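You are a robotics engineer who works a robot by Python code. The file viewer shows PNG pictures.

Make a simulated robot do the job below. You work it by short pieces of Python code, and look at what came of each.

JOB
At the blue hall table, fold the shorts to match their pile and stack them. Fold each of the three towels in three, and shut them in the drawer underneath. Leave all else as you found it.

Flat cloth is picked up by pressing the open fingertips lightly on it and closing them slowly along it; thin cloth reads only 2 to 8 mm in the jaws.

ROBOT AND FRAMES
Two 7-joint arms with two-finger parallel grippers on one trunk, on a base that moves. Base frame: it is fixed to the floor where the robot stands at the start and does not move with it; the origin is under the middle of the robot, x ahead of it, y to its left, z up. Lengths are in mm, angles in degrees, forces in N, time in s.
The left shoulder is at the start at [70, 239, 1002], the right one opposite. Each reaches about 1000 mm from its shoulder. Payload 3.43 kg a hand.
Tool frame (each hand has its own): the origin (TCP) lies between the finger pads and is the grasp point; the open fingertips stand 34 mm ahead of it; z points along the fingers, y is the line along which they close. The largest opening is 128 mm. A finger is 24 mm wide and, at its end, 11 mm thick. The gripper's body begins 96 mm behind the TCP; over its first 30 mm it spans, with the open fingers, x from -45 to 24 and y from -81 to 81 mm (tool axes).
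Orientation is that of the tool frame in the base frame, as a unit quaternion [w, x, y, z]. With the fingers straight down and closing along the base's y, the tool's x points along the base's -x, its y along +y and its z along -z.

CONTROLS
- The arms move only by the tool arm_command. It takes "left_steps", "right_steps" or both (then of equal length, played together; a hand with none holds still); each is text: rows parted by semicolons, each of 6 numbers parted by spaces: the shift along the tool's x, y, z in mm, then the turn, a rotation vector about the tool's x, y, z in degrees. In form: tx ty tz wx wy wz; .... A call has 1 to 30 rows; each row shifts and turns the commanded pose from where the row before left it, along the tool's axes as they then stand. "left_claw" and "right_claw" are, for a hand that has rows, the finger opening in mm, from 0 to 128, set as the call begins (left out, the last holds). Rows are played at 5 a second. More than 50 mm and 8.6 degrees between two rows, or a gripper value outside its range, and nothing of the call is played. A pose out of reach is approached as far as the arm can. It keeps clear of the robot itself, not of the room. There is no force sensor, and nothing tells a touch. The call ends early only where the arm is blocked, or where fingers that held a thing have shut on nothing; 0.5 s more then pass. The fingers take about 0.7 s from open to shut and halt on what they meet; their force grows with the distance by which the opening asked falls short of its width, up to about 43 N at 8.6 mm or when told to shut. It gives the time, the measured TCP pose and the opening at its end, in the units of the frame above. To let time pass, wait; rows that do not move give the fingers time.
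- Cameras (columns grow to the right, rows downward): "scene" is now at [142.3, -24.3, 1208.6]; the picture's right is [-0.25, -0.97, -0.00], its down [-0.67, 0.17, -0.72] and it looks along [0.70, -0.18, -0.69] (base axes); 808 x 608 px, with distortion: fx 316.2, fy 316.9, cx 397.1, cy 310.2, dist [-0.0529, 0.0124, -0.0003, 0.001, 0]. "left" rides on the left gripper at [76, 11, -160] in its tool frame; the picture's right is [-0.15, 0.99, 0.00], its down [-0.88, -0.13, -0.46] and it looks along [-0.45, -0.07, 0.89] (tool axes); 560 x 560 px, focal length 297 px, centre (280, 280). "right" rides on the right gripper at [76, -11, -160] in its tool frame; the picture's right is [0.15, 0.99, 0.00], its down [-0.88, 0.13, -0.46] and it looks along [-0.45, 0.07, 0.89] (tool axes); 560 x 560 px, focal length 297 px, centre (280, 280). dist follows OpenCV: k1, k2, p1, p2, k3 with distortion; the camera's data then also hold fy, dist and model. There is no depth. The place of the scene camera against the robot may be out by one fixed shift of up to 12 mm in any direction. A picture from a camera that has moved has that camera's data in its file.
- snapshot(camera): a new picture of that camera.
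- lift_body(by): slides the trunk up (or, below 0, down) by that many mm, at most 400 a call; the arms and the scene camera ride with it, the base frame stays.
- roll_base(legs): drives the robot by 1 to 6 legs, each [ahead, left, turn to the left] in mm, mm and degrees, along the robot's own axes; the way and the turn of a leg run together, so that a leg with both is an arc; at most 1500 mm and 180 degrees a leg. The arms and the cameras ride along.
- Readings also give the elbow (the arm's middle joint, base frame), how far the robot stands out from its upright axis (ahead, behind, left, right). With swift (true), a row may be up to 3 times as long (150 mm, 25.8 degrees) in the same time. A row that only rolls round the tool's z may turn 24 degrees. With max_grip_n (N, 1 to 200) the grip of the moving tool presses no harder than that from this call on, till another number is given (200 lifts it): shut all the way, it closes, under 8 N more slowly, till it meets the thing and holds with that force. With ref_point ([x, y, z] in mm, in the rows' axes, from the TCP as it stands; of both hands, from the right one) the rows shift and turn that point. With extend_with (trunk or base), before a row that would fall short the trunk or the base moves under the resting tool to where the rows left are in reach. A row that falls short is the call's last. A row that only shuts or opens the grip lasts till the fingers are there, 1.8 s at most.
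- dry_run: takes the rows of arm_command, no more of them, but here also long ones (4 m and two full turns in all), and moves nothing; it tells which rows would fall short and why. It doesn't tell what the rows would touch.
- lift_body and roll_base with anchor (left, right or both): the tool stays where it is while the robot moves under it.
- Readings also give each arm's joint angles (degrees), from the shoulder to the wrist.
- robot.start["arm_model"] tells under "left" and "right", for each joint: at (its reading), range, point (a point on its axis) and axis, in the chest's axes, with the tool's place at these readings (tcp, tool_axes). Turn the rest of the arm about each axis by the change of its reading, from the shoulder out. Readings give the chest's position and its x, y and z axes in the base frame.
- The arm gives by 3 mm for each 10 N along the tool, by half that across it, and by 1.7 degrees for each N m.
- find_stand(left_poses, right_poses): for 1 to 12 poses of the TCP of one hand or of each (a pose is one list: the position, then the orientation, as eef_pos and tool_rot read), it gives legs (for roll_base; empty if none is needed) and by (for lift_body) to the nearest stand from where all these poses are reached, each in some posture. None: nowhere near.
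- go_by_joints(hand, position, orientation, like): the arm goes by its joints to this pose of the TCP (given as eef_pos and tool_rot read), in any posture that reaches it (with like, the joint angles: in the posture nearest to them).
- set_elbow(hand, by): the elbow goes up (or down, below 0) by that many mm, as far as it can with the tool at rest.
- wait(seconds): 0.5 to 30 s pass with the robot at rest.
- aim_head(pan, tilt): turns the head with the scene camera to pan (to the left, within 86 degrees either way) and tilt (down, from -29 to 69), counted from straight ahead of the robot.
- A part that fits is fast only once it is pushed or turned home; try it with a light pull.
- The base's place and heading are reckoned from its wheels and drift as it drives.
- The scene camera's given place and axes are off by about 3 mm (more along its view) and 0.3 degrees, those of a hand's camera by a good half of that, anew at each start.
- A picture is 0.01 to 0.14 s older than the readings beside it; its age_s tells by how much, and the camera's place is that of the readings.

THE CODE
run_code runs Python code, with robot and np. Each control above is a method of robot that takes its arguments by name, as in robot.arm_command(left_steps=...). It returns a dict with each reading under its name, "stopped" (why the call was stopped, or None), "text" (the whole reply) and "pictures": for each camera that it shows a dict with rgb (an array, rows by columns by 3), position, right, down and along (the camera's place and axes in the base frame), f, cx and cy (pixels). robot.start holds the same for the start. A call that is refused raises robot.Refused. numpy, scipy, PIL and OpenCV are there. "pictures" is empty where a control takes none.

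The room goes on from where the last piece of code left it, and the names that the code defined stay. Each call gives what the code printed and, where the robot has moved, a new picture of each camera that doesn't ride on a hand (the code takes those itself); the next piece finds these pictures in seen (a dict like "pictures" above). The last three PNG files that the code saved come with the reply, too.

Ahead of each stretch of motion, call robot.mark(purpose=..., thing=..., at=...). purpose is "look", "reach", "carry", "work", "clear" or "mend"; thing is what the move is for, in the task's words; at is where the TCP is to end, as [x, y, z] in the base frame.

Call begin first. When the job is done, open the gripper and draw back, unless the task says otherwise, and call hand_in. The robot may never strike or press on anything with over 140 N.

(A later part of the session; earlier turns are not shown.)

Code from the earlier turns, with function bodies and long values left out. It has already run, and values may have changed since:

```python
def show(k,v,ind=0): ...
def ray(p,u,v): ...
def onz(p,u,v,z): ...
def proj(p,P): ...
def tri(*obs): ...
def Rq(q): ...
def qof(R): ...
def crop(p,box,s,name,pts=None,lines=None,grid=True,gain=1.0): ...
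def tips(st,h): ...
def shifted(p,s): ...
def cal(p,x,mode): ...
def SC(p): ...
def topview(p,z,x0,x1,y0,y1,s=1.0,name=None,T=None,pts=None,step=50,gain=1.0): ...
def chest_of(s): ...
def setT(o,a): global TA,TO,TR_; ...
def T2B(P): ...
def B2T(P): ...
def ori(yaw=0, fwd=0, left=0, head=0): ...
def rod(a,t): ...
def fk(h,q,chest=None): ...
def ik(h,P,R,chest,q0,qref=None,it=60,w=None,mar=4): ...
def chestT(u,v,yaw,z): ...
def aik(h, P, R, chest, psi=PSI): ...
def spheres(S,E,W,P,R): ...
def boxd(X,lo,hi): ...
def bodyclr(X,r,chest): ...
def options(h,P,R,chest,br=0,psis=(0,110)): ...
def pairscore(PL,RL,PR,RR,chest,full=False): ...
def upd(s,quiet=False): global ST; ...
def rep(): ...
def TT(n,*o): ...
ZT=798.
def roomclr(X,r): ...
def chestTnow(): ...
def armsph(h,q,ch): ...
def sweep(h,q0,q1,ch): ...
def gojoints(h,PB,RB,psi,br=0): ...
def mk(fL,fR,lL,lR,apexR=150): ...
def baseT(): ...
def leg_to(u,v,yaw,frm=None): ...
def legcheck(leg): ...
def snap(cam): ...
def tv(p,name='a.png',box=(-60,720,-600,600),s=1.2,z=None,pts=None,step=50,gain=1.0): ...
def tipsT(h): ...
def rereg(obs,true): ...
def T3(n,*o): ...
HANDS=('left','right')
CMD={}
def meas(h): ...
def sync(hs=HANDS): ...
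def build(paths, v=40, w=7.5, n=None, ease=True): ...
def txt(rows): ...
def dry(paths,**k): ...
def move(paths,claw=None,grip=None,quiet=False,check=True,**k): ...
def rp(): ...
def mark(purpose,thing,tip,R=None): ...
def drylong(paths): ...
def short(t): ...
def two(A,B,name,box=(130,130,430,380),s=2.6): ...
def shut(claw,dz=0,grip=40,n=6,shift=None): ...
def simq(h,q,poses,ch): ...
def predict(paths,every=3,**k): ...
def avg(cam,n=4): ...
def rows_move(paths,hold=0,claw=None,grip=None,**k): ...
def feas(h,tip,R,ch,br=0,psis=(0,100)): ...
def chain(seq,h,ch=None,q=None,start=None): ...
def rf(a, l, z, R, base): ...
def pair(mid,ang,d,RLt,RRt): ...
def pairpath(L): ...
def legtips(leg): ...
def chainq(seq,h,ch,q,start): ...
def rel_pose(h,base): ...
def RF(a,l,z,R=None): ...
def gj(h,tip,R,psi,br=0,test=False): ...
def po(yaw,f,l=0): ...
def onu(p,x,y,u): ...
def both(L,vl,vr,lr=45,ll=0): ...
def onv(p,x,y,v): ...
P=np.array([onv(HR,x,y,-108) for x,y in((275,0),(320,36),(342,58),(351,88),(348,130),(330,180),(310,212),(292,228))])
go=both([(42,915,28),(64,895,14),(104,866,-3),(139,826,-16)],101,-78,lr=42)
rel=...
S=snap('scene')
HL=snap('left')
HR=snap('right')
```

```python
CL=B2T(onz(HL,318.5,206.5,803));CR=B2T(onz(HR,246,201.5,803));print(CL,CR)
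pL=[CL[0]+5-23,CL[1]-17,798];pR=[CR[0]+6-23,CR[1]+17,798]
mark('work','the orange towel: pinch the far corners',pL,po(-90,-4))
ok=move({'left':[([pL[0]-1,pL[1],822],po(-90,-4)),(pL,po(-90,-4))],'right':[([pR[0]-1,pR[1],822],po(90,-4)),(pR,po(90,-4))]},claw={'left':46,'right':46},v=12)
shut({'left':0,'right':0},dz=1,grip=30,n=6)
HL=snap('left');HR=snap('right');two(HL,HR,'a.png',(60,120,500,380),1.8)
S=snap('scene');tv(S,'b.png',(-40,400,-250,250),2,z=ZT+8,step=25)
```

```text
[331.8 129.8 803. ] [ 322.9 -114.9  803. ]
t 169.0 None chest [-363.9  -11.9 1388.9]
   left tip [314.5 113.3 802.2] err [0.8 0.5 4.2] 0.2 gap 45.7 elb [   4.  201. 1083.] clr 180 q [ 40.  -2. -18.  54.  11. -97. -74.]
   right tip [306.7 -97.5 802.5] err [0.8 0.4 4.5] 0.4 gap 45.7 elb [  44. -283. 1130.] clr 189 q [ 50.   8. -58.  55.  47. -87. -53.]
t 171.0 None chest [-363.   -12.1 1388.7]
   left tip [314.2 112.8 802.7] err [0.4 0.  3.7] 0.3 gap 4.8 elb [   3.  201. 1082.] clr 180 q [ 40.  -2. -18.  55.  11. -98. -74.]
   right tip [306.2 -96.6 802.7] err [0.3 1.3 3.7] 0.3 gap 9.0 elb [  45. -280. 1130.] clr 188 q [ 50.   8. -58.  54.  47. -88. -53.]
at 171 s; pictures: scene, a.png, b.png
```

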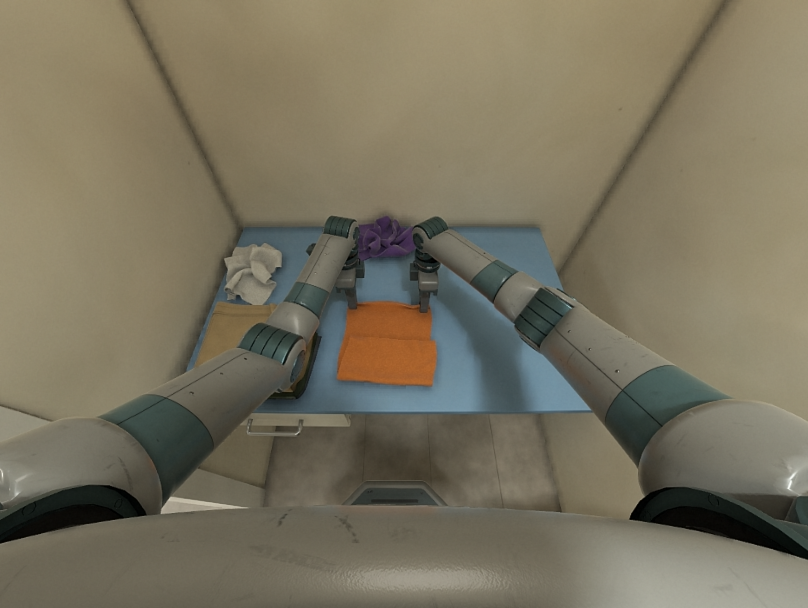

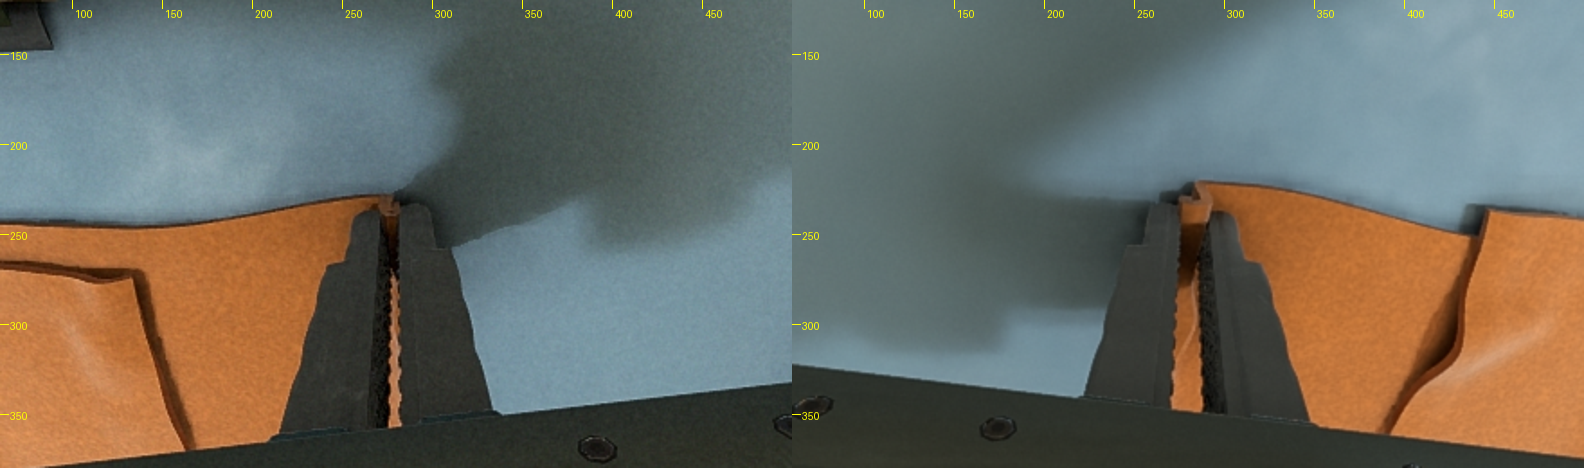

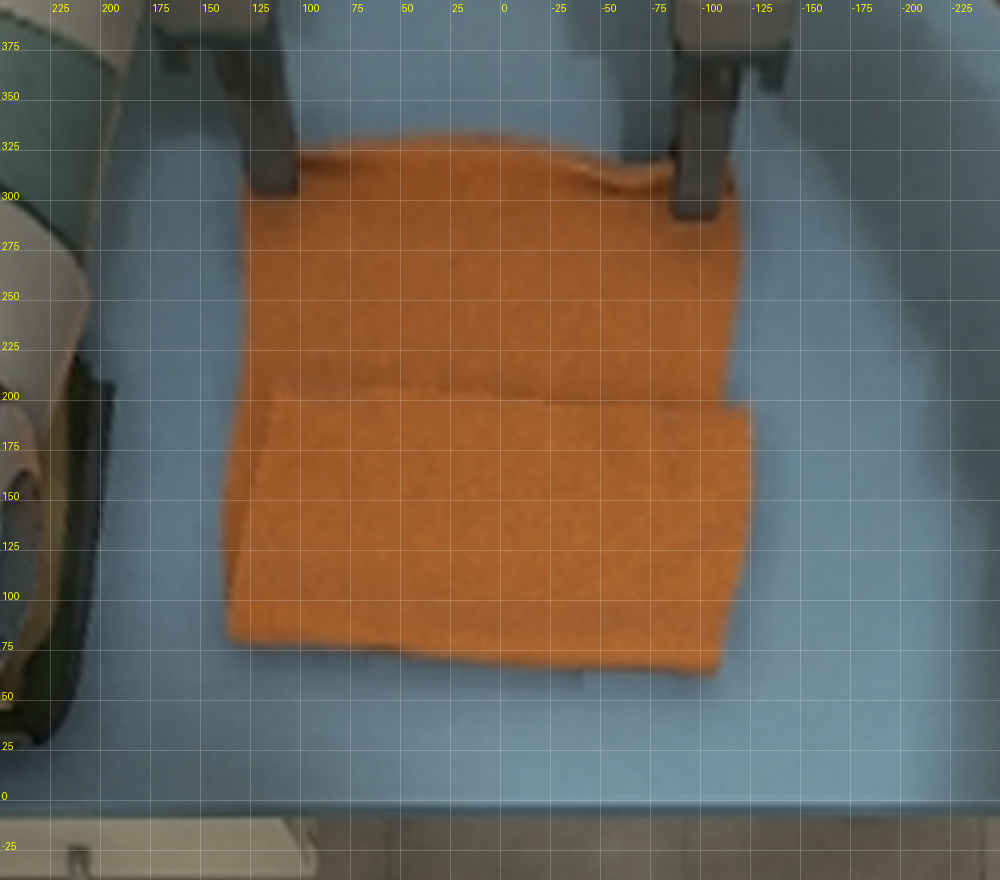

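```python
def arc2(uh,r,v,yaw,uend,zend=831):
    L=[([uh+r*np.cos(np.radians(a)),v,803+r*np.sin(np.radians(a))],po(yaw,f)) for a,f in((35,4),(70,15),(105,28),(138,40))]
    return L+[([uend,v,zend],po(yaw,48))]
go={'left':arc2(212,97,113,-90,124),'right':arc2(203,98,-97,90,113)}
predict(go,v=26,every=4)
mark('work','the orange towel: fold the last third',[124,113,831],po(-90,48))
ok=move(go,v=26)
S=snap('scene');HL=snap('left');HR=snap('right');two(HL,HR,'a.png',(60,120,500,380),1.8);tv(S,'b.png',(-40,400,-250,250),2,z=ZT+12,step=25)
```

```text
left 12 rows
    3 [275. 113. 878.] q [  29.    1.  -20.   89.    8. -107.  -70.] e 0 elb [ -63.  224. 1029.] clr 135 77
    7 [179. 113. 896.] q [  8.   7. -26. 120.  -4. -98. -64.] e 0 elb [-211.  264.  969.] clr 179 62
    11 [124. 113. 831.] q [-12.  12. -32. 119. -24. -63. -52.] e 0 elb [-355.  300.  969.] clr 141 24
right 12 rows
    3 [267. -97. 878.] q [ 46.  18. -59.  89.  40. -94. -36.] e 0 elb [  14. -358. 1112.] clr 209 175
    7 [170. -97. 897.] q [ 34.  27. -68. 120.  14. -96. -19.] e 0 elb [ -62. -415. 1069.] clr 173 179
    11 [113. -97. 831.] q [ 21.  29. -81. 118. -22. -86.  -7.] e 0 elb [-149. -429. 1028.] clr 101 74
every row is in reach
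t 174.8 None chest [-364.   -12.  1388.8]
   left tip [123.8 113.4 830.8] err [-0.2  0.4 -0.2] 0.1 gap 4.4 elb [-359.  298.  970.] clr 143 q [-12.  12. -31. 119. -24. -63. -52.]
   right tip [113.7 -97.3 830.8] err [ 0.7 -0.3 -0.2] 0.3 gap 4.8 elb [-149. -430. 1027.] clr 100 q [ 21.  29. -80. 118. -22. -86.  -7.]
at 175 s; pictures: scene, a.png, b.png
```

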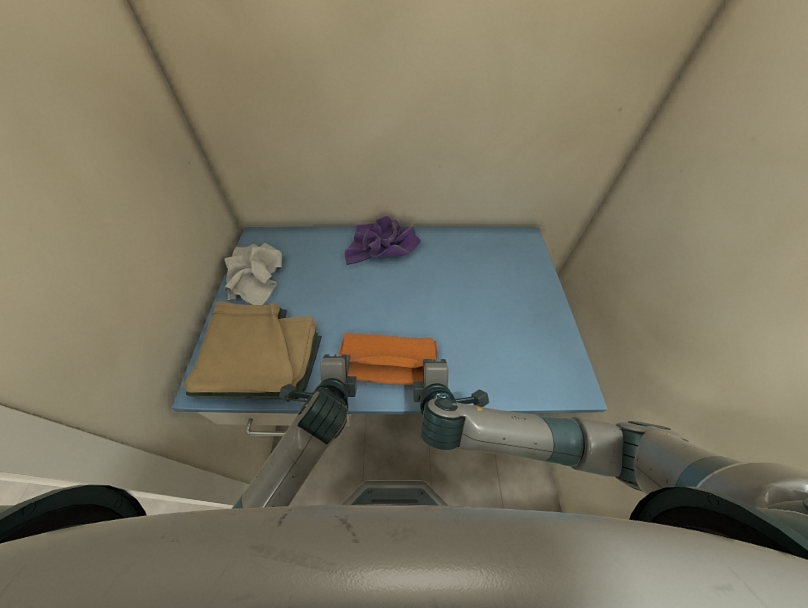

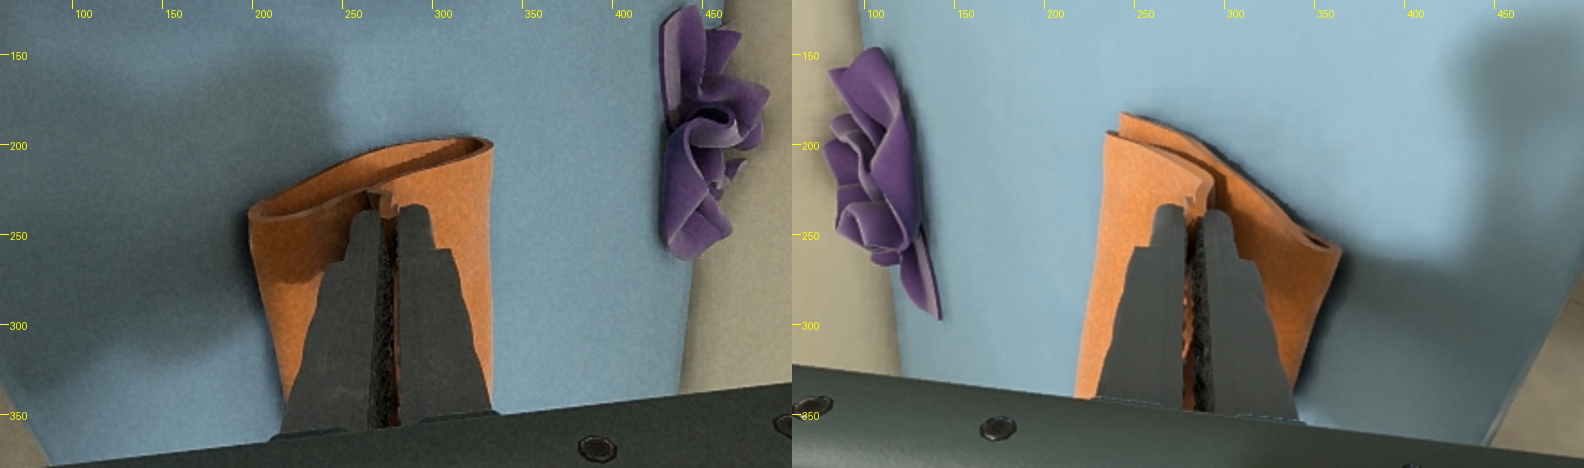

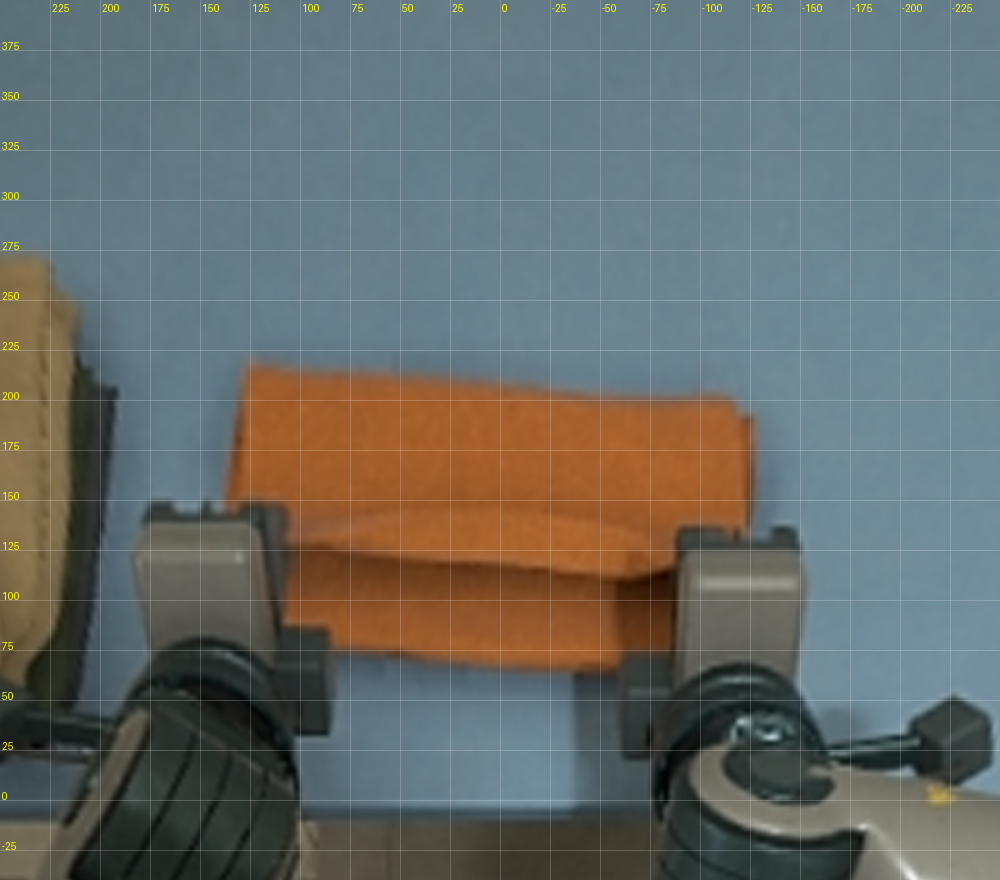

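```python
def rel2(u,v,yaw): return [([u-2,v,833],po(yaw,45)),([u-25,v,828],po(yaw,32)),([u-52,v,828],po(yaw,24)),([u-70,v,880],po(yaw,24))]
rel={'left':rel2(124,113,-90),'right':rel2(113,-97,90)}
mark('clear','the orange towel',rel['left'][-1][0],po(-90,24))
ok=rows_move(rel,hold=2,claw={'left':24,'right':24},v=22,w=6)
S=snap('scene');HL=snap('left');HR=snap('right');two(HL,HR,'a.png',(60,120,500,380),1.8);tv(S,'b.png',(-40,400,-250,250),2,z=ZT+12,step=25)
```

```text
t 182.1 None chest [-363.5  -12.1 1388.8]
   left tip [ 54.2 113.3 880. ] err [0.2 0.3 0. ] 0.1 gap 24.5 elb [-305.  276.  962.] clr 228 q [  -5.    9.  -30.  134.   -7. -104.  -62.]
   right tip [ 43.8 -98.3 880. ] err [ 0.8 -1.3  0. ] 0.2 gap 23.6 elb [-117. -422. 1038.] clr 132 q [  26.   28.  -72.  132.   10. -106.  -13.]
at 182 s; pictures: scene, a.png, b.png
```

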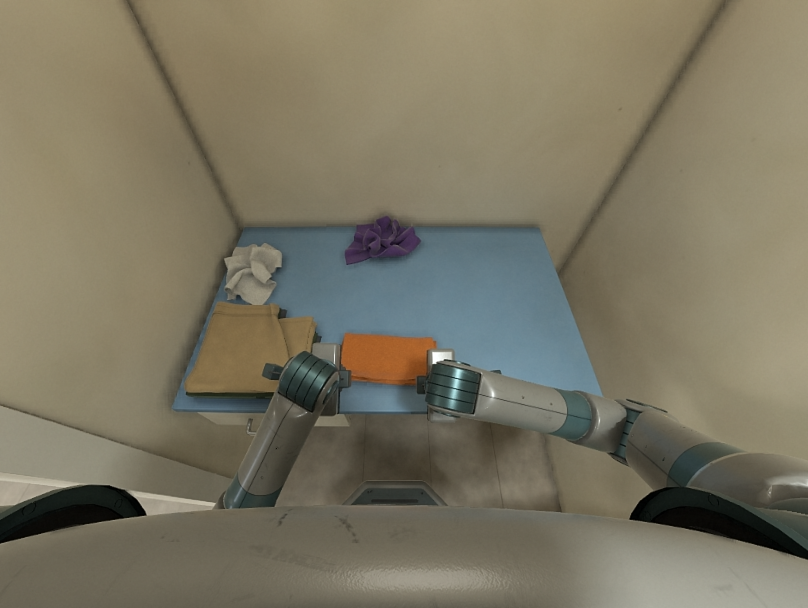

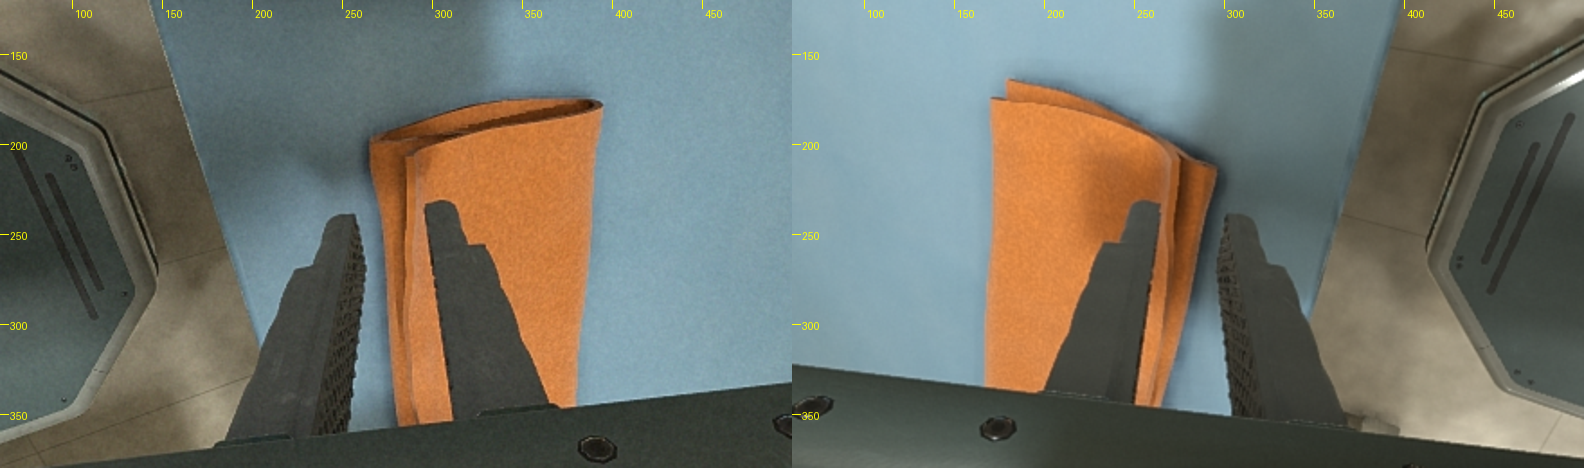

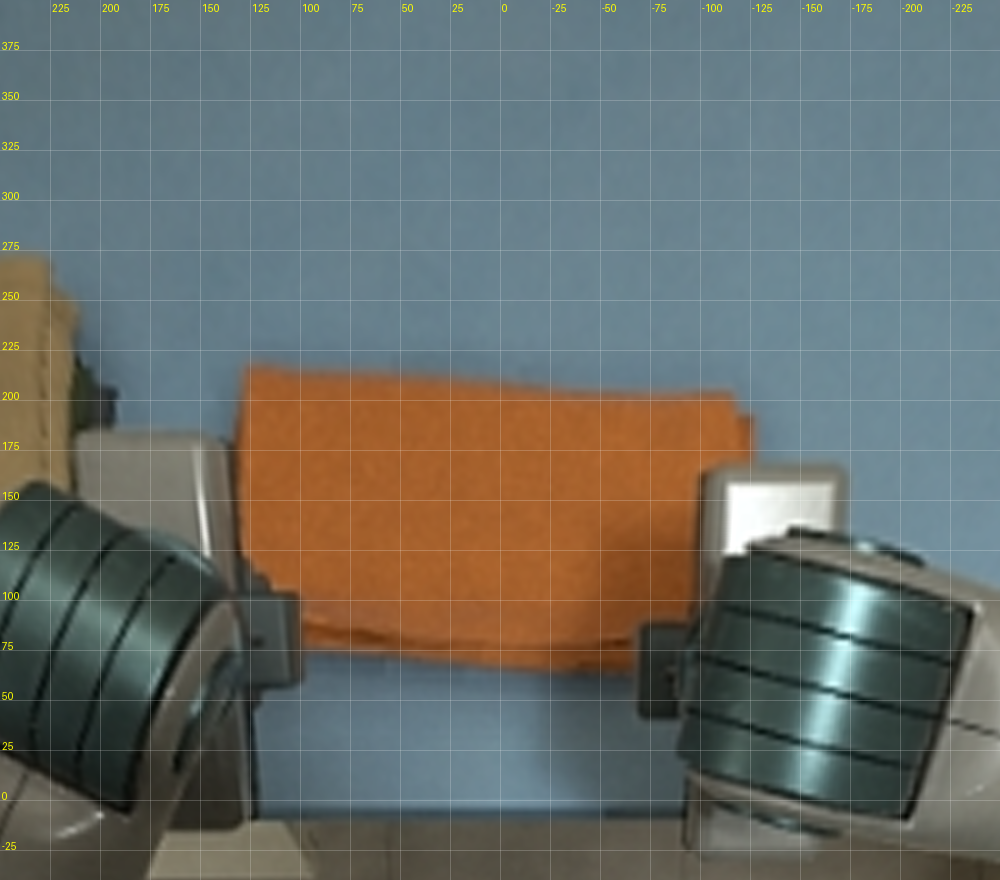

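```python
D_=(-520,105,0);leg=leg_to(*D_);print(leg);legcheck(leg)
mark('reach','the drawer handle',[-22,311,701],po(-90,58))
upd(robot.roll_base(legs=[leg]),True);sync();rp()
S=avg('scene');HL=avg('left');tv(S,'a.png');crop(HL,(100,0,460,300),3,'b.png');crop(S,(250,330,420,420),7,'c.png',gain=1.2)
```

```text
[-153.7, 118.1, -0.02]
   [-366.2  -13.1] [229, 131]
   [-391.9    6.6] [238, 113]
   [-417.5   26.2] [235, 96]
   [-443.1   45.9] [235, 83]
   [-468.7   65.6] [238, 73]
   [-494.3   85.3] [245, 66]
   [-519.9  105. ] [231, 64]
t 184.5 None chest [-519.   106.  1388.8]
   left tip [-101.2  231.6  879.8] err [0. 0. 0.] 0.0 gap 24.5 elb [-460.  394.  962.] clr 229 q [  -5.    9.  -30.  133.   -7. -104.  -62.]
   right tip [-111.6   19.9  879.6] err [0. 0. 0.] 0.0 gap 23.6 elb [-272. -303. 1038.] clr 63 q [  26.   28.  -72.  132.   10. -106.  -13.]
at 184 s; pictures: scene, a.png, b.png, c.png
```

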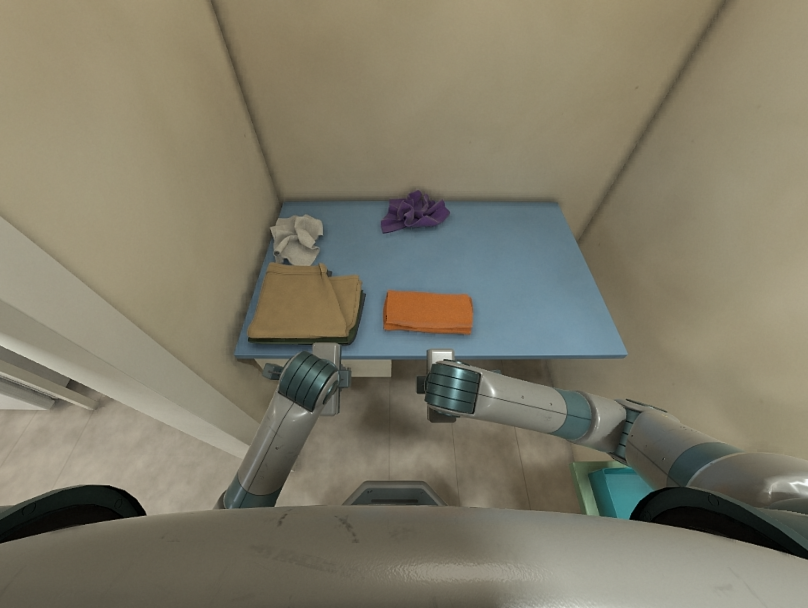

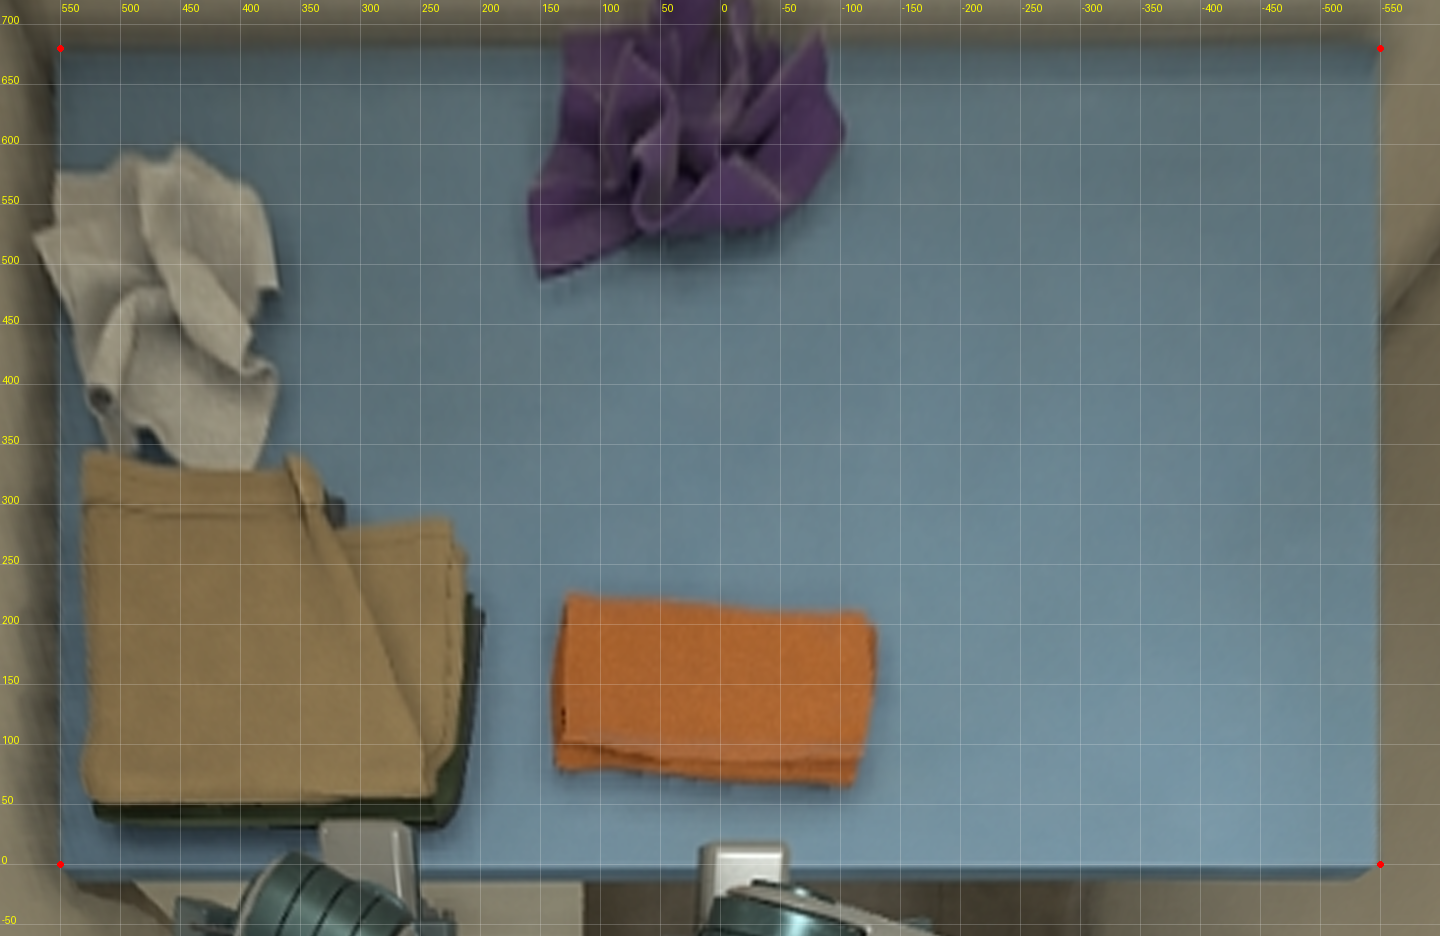

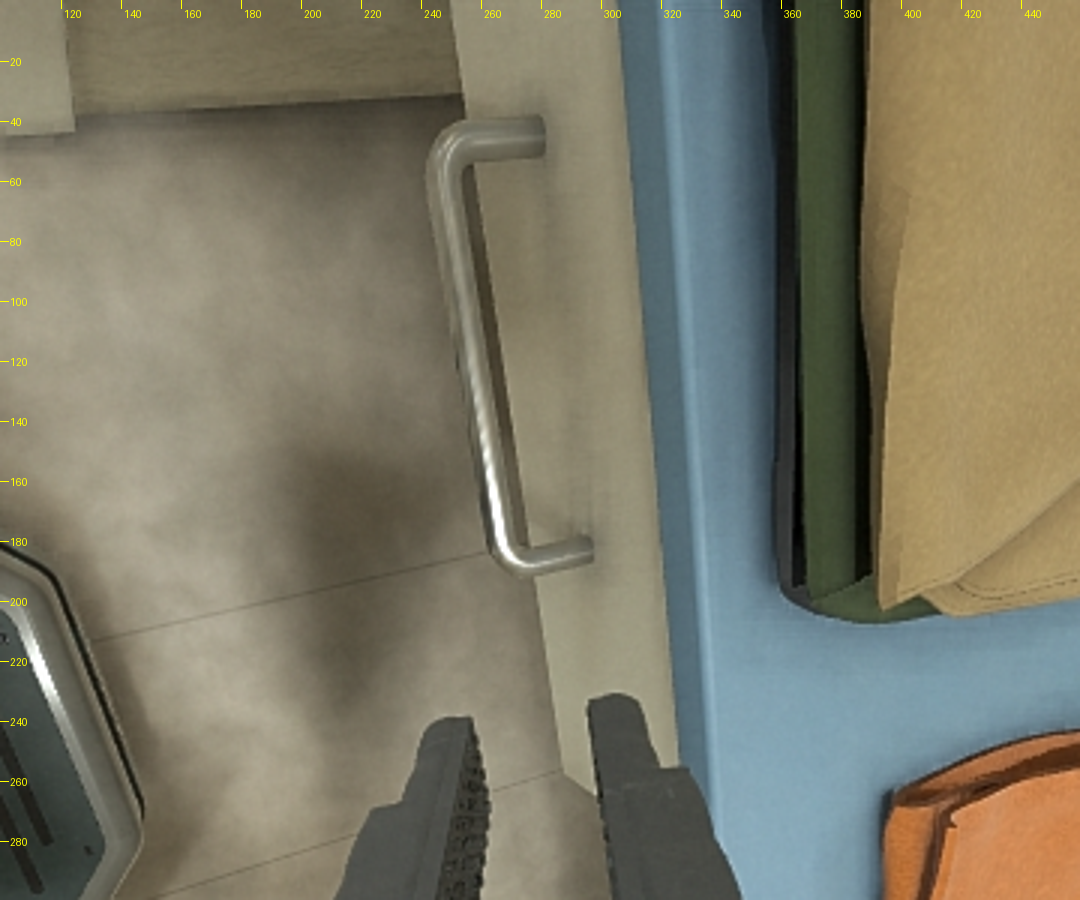

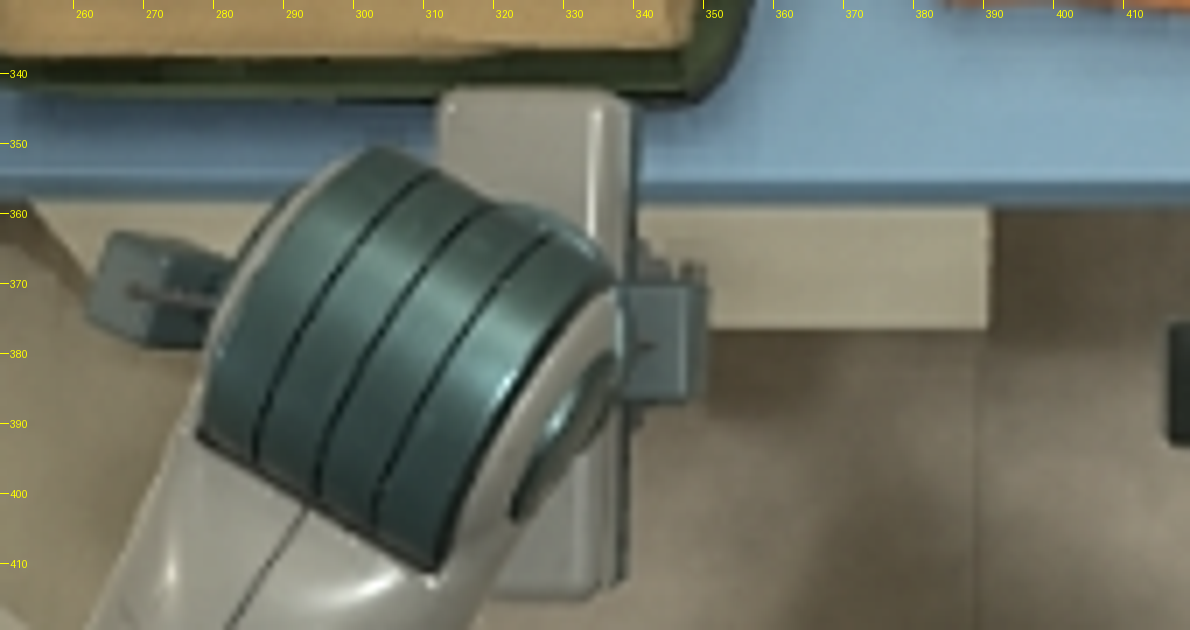

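```python
H0=HL;print([B2T(onz(H0,x,y,707)) for x,y in((281,44.5),(297,182),(247,60),(266,175))])
RH=po(-90,58);th=RH.apply([0,0,1])
go={'left':[([-100,280,800],po(-90,44)),(np.array([-32,311,707])-50*th,RH)]}
predict(go,v=34,every=3)
ok=move(go,claw={'left':36},v=34)
HL=avg('left');crop(HL,(130,0,460,380),3,'a.png')
```

```text
[array([  1.8, 385.6, 707. ]), array([  1.4, 244.4, 707. ]), array([-38.8, 374.9, 707. ]), array([-38.5, 260.6, 707. ])]
left 7 rows
    2 [-100.  270.  819.] q [-18.  17. -29. 126. -17. -70. -54.] e 0 elb [-551.  456.  985.] clr 197 30
    5 [-81. 306. 746.] q [-24.  15. -22. 107. -37. -33. -39.] e 0 elb [-596.  445.  996.] clr 167 39
    6 [-74. 311. 733.] q [-24.  13. -19. 102. -43. -27. -36.] e 0 elb [-598.  429.  993.] clr 162 43
every row is in reach
t 186.6 None chest [-520.3  106.7 1388.8]
   left tip [-75.  312.2 733.4] err [-0.6  1.2 -0.1] 0.2 gap 35.5 elb [-599.  432.  994.] clr 161 q [-24.  13. -20. 103. -43. -27. -35.]
   right tip [-111.9   20.4  879.9] err [-0.4  0.5  0.3] 0.2 gap 23.6 elb [-272. -303. 1038.] clr 64 q [  26.   28.  -72.  132.   10. -106.  -13.]
at 187 s; pictures: scene, a.png
```

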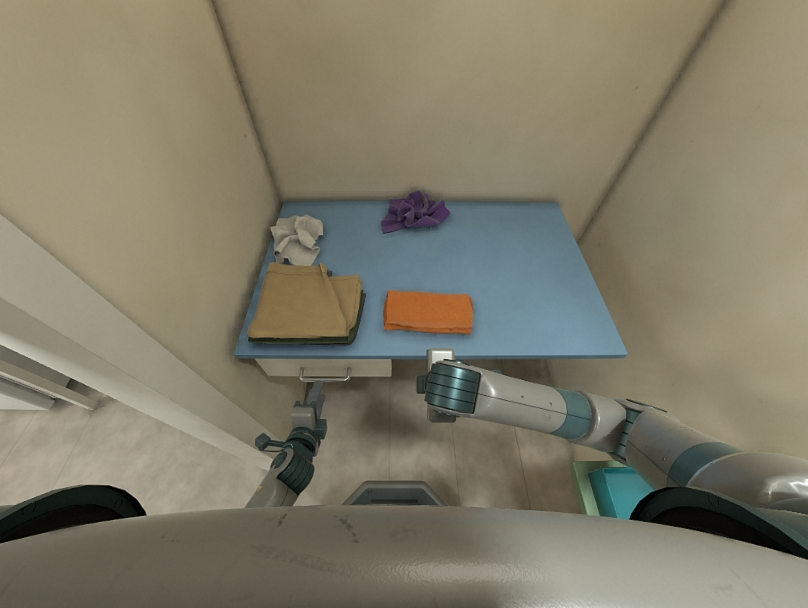

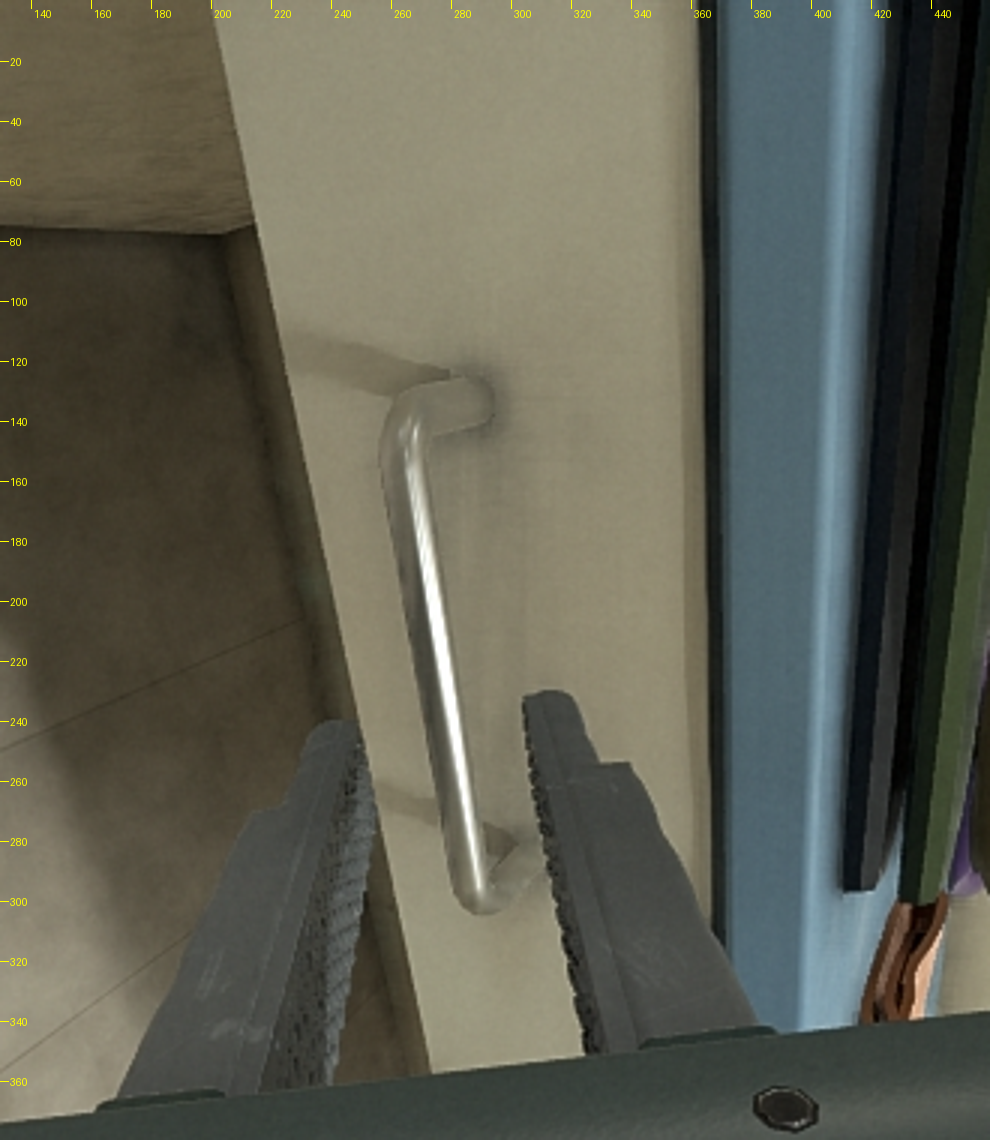

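```python
def plane(p,a,b):
    o,d1=ray(p,*a);_,d2=ray(p,*b);n=np.cross(d1,d2);return o,n/np.linalg.norm(n)
o1,n1=plane(H0,(248.3,70),(265,168))
for x,y in((265.5,165),(283,280)):
    o,d=ray(HL,x,y);P=o+d*((o1-o)@n1)/(d@n1);print(B2T(P))
bar=np.array([-36.,312,706])
predict({'left':[(bar+18*th,RH),(bar+18*th+[-120,0,0],RH),(bar+18*th+[-250,0,0],RH)]},v=30,every=3)
```

```text
[-39.4 365.7 707.7]
[-37.6 266.6 705.1]
left 12 rows
    2 [-21. 312. 696.] q [-16.  11. -19.  91. -44. -23. -33.] e 0 elb [-543.  416.  974.] clr 150 58
    5 [-108.  312.  696.] q [-28.   7. -14.  96. -53. -17. -30.] e 0 elb [-625.  395.  998.] clr 174 21
    8 [-199.  312.  696.] q [-40.  -2.  -3.  99. -65.  -3. -27.] e 0 elb [-701.  331. 1038.] clr 230 7
    11 [-271.  312.  696.] q [-46. -14.  10.  99. -68.  14. -34.] e 0 elb [-733.  250. 1077.] clr 257 -20
every row is in reach
at 187 s; pictures: scene
```

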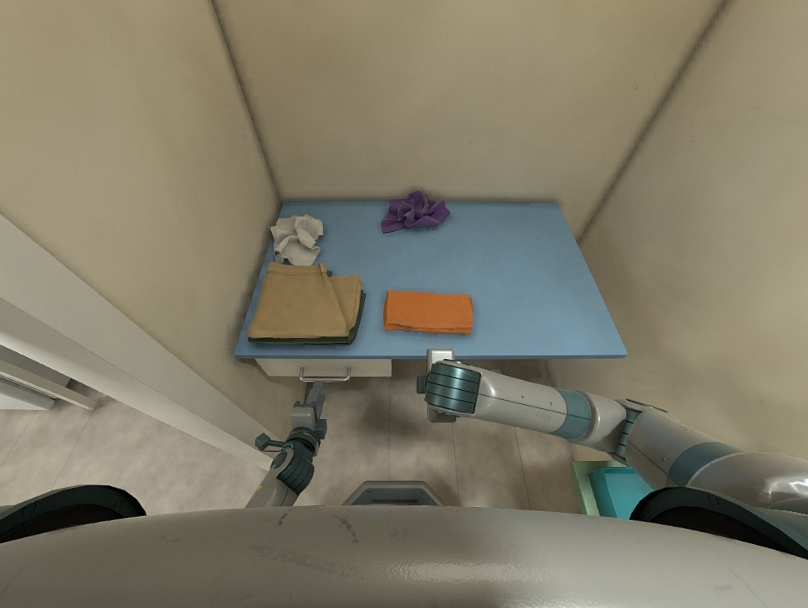

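```python
bar=np.array([-38.5,314,706.5])
ok=move({'left':[(bar+18*th,RH)]},v=20)
mark('work','the drawer: pull it open',bar+18*th+[-250,0,0],RH)
shut({'left':0},grip=25,n=4)
def hp(du,f): R=po(-90,f);return (bar+[du,0,0]+18*R.apply([0,0,1]),R)
ok=move({'left':[hp(-30,55)]},v=10)
HL=snap('left');crop(HL,(130,0,500,380),2,'a.png')
```

```text
t 188.0 None chest [-519.8  106.6 1388.8]
   left tip [-23.3 314.4 697.1] err [-0.1  0.4  0.1] 0.1 gap 35.5 elb [-546.  417.  976.] clr 148 q [-17.  11. -19.  92. -44. -23. -33.]
   right tip [-111.9   20.3  879.9] err [-0.4  0.4  0.3] 0.2 gap 23.6 elb [-272. -303. 1038.] clr 64 q [  26.   28.  -72.  132.   10. -106.  -13.]
t 190.0 None chest [-519.8  106.5 1388.8]
   left tip [-22.3 314.1 698.9] err [0.9 0.1 2. ] 0.4 gap 11.7 elb [-547.  416.  976.] clr 148 q [-17.  11. -19.  92. -44. -22. -33.]
   right tip [-111.9   20.2  879.9] err [-0.3  0.3  0.3] 0.2 gap 23.6 elb [-272. -303. 1038.] clr 64 q [  26.   28.  -72.  132.   10. -106.  -13.]
t 191.6 None chest [-519.4  106.4 1388.8]
   left tip [-50.5 314.1 698.4] err [3.2 0.1 2.2] 0.7 gap 11.7 elb [-565.  431.  983.] clr 151 q [-20.  13. -21.  96. -41. -26. -34.]
   right tip [-111.8   20.1  879.7] err [-0.2  0.2  0.1] 0.2 gap 23.6 elb [-272. -303. 1038.] clr 64 q [  26.   28.  -72.  132.   10. -106.  -13.]
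at 192 s; pictures: scene, a.png
```

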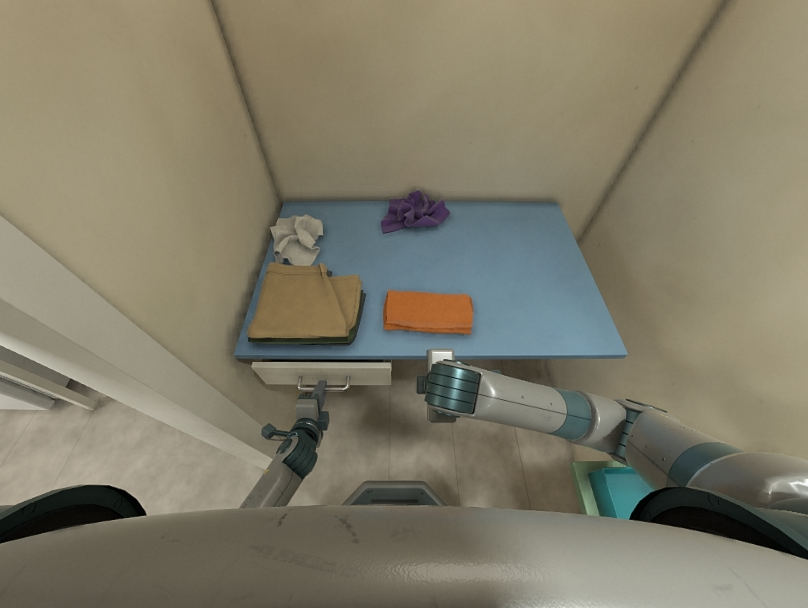

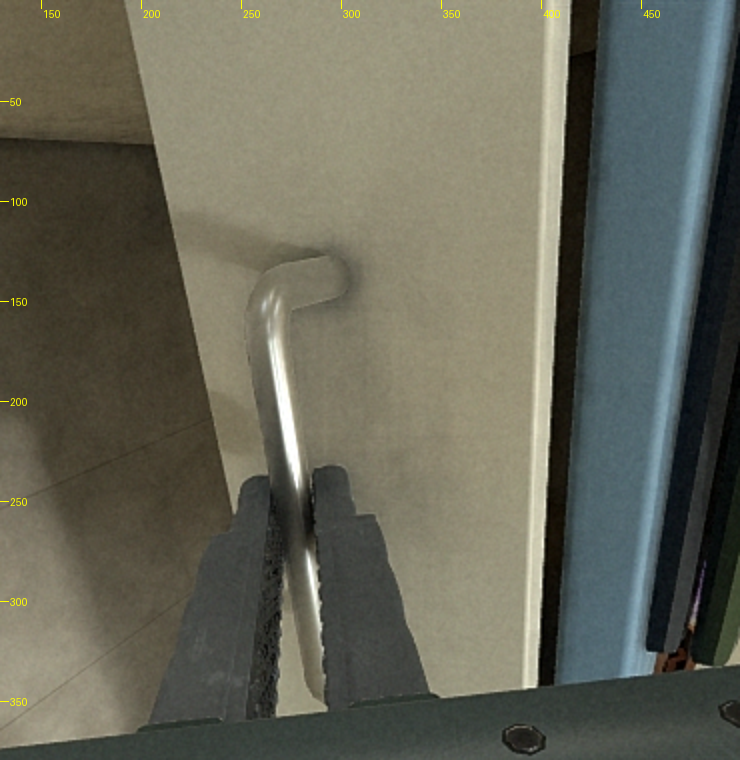

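```python
bar=bar+[0,0,1.5]
go={'left':[hp(-120,45),hp(-220,35)]}
predict(go,v=25,every=3)
ok=move(go,v=25)
S=avg('scene');crop(S,(180,330,420,510),5,'a.png',gain=1.3)
HR=snap('right');HL=snap('left');two(HL,HR,'b.png',(0,0,560,420),1.4)
```

```text
left 9 rows
    2 [-115.  314.  696.] q [-24.  17. -25. 103. -33. -35. -38.] e 0 elb [-595.  460. 1000.] clr 167 35
    5 [-187.  314.  695.] q [-30.  20. -27. 110. -29. -42. -40.] e 0 elb [-631.  481. 1022.] clr 195 11
    8 [-248.  314.  693.] q [-35.  22. -28. 114. -27. -47. -41.] e 0 elb [-660.  493. 1042.] clr 225 9
every row is in reach
t 193.8 None chest [-520.6  106.3 1388.9]
   left tip [-244.3  313.5  695.8] err [ 3.8 -0.5  2.6] 1.0 gap 11.7 elb [-662.  491. 1043.] clr 225 q [-35.  22. -27. 114. -27. -46. -41.]
   right tip [-112.2   20.1  879.8] err [-0.6  0.1  0.2] 0.2 gap 23.6 elb [-272. -303. 1038.] clr 64 q [  26.   28.  -72.  132.   10. -106.  -13.]
at 194 s; pictures: scene, a.png, b.png
```

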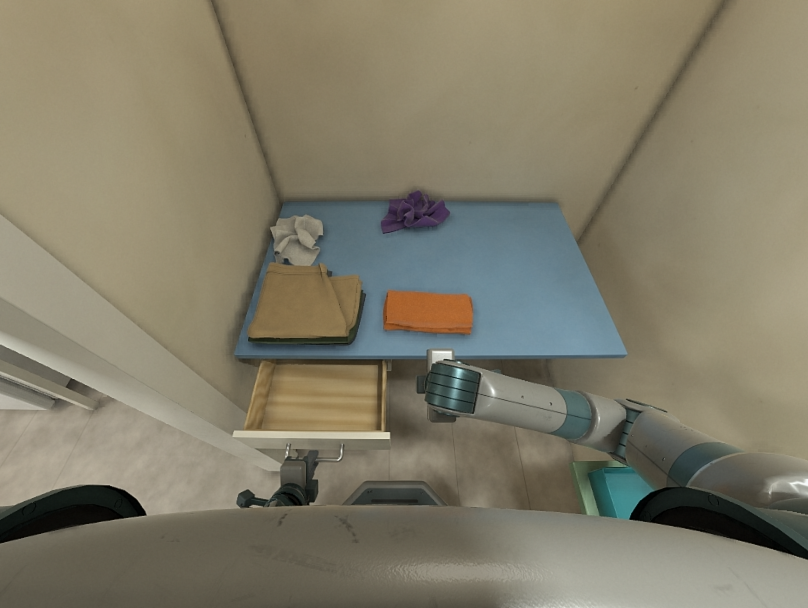

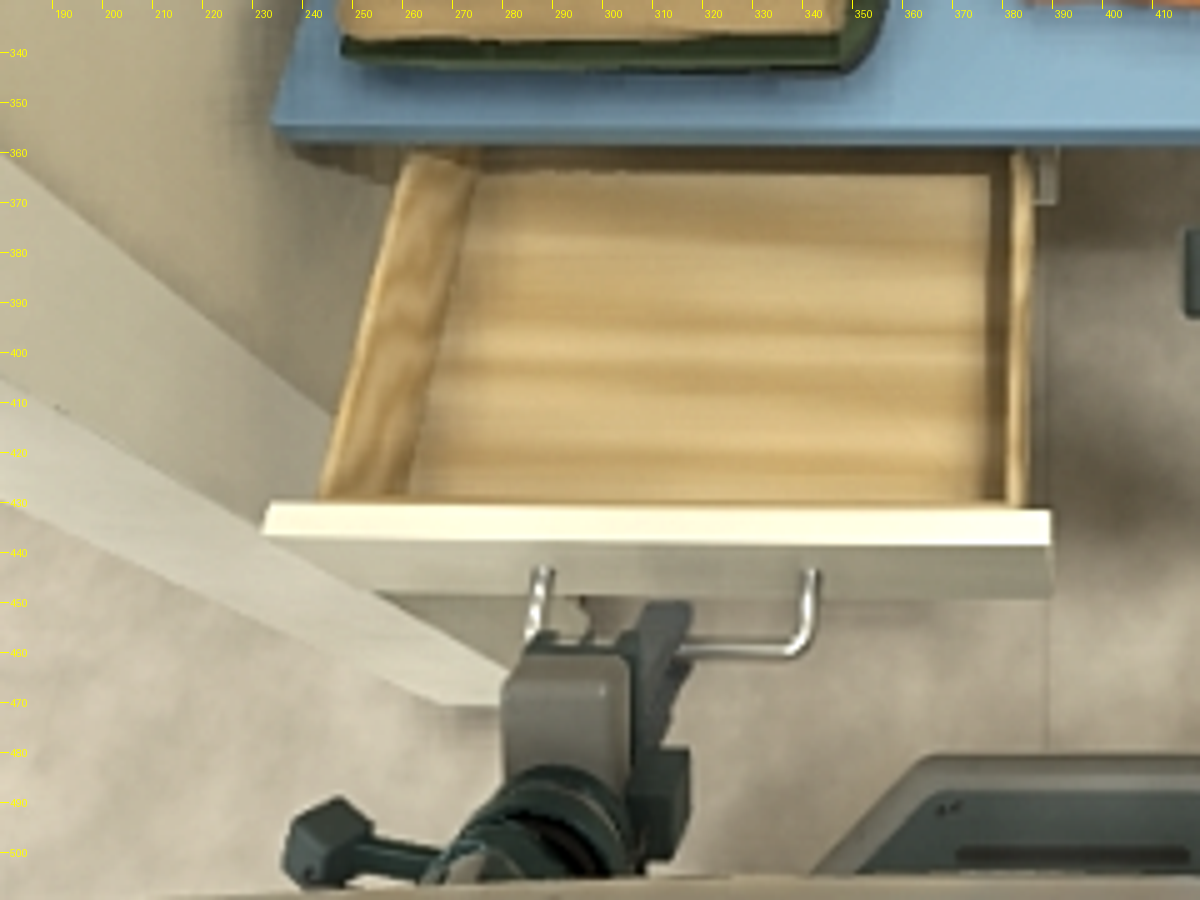

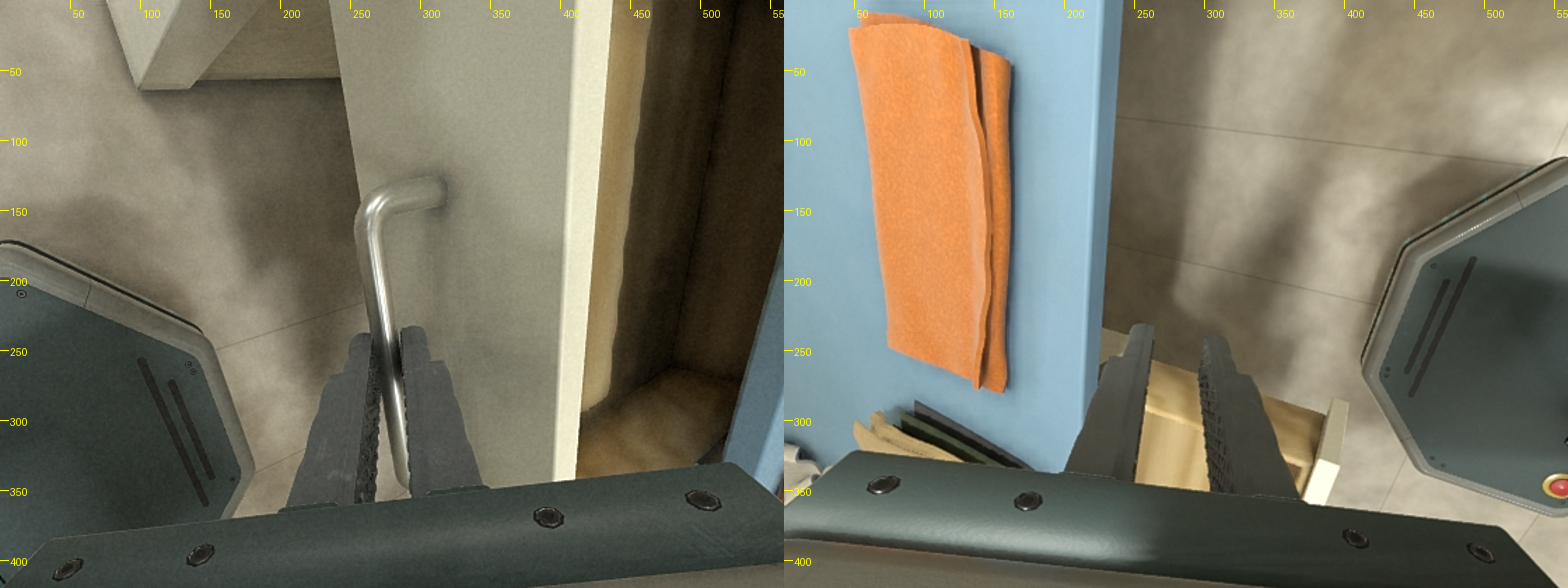

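```python
crop(HL,(400,0,560,360),3,'a.png',gain=2.0)
for z in(760,770): print('front top',z,[B2T(onz(S,x,y,z))[:2] for x,y in((232,436),(233.5,430),(389.5,431.5),(389.5,438.5))])
print('front top tri',T3('',(S,389.5,438.5),(HR,397,331)))
for z in(745,755): print('side tops',z,[B2T(onz(S,x,y,z))[:2] for x,y in((244,428),(260,360),(262,360),(381,400),(385,400))])
for z in(650,660,670): print('floor',z,[B2T(onz(S,x,y,z))[:2] for x,y in((261,428),(273,370))], 'back corner',B2T(onz(HL,481,262,z)),B2T(onz(HL,420,293,z)))
```

```text
front top 760 [array([-210.9,  509.6]), array([-196.2,  509.9]), array([-195.1,  116.9]), array([-211.9,  116.7])]
front top 770 [array([-213.2,  504.5]), array([-198.8,  504.9]), array([-197.7,  116.7]), array([-214.2,  116.5])]
 [-214.5  116.1  767.9] [0.8, 0.8]
front top tri [-214.5  116.1  767.9]
side tops 745 [array([-186.9,  491.4]), array([  6.1, 496.3]), array([  6.2, 490.4]), array([-109.4,  141. ]), array([-109.4,  130.3])]
side tops 755 [array([-189.5,  486.7]), array([  1.2, 491.5]), array([  1.3, 485.7]), array([-112.9,  140.5]), array([-112.9,  129.9])]
floor 650 [array([-161.6,  486.8]), array([ 18.3, 491.3])] back corner [211.7 122.5 650. ] [ 18.5 144.  650. ]
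floor 660 [array([-164.1,  482.7]), array([ 13.8, 487. ])] back corner [185.  135.3 660. ] [  0.9 155.8 660. ]
floor 670 [array([-166.7,  478.5]), array([  9.2, 482.8])] back corner [158.2 148.1 670. ] [-16.6 167.6 670. ]
at 194 s; pictures: a.png
```

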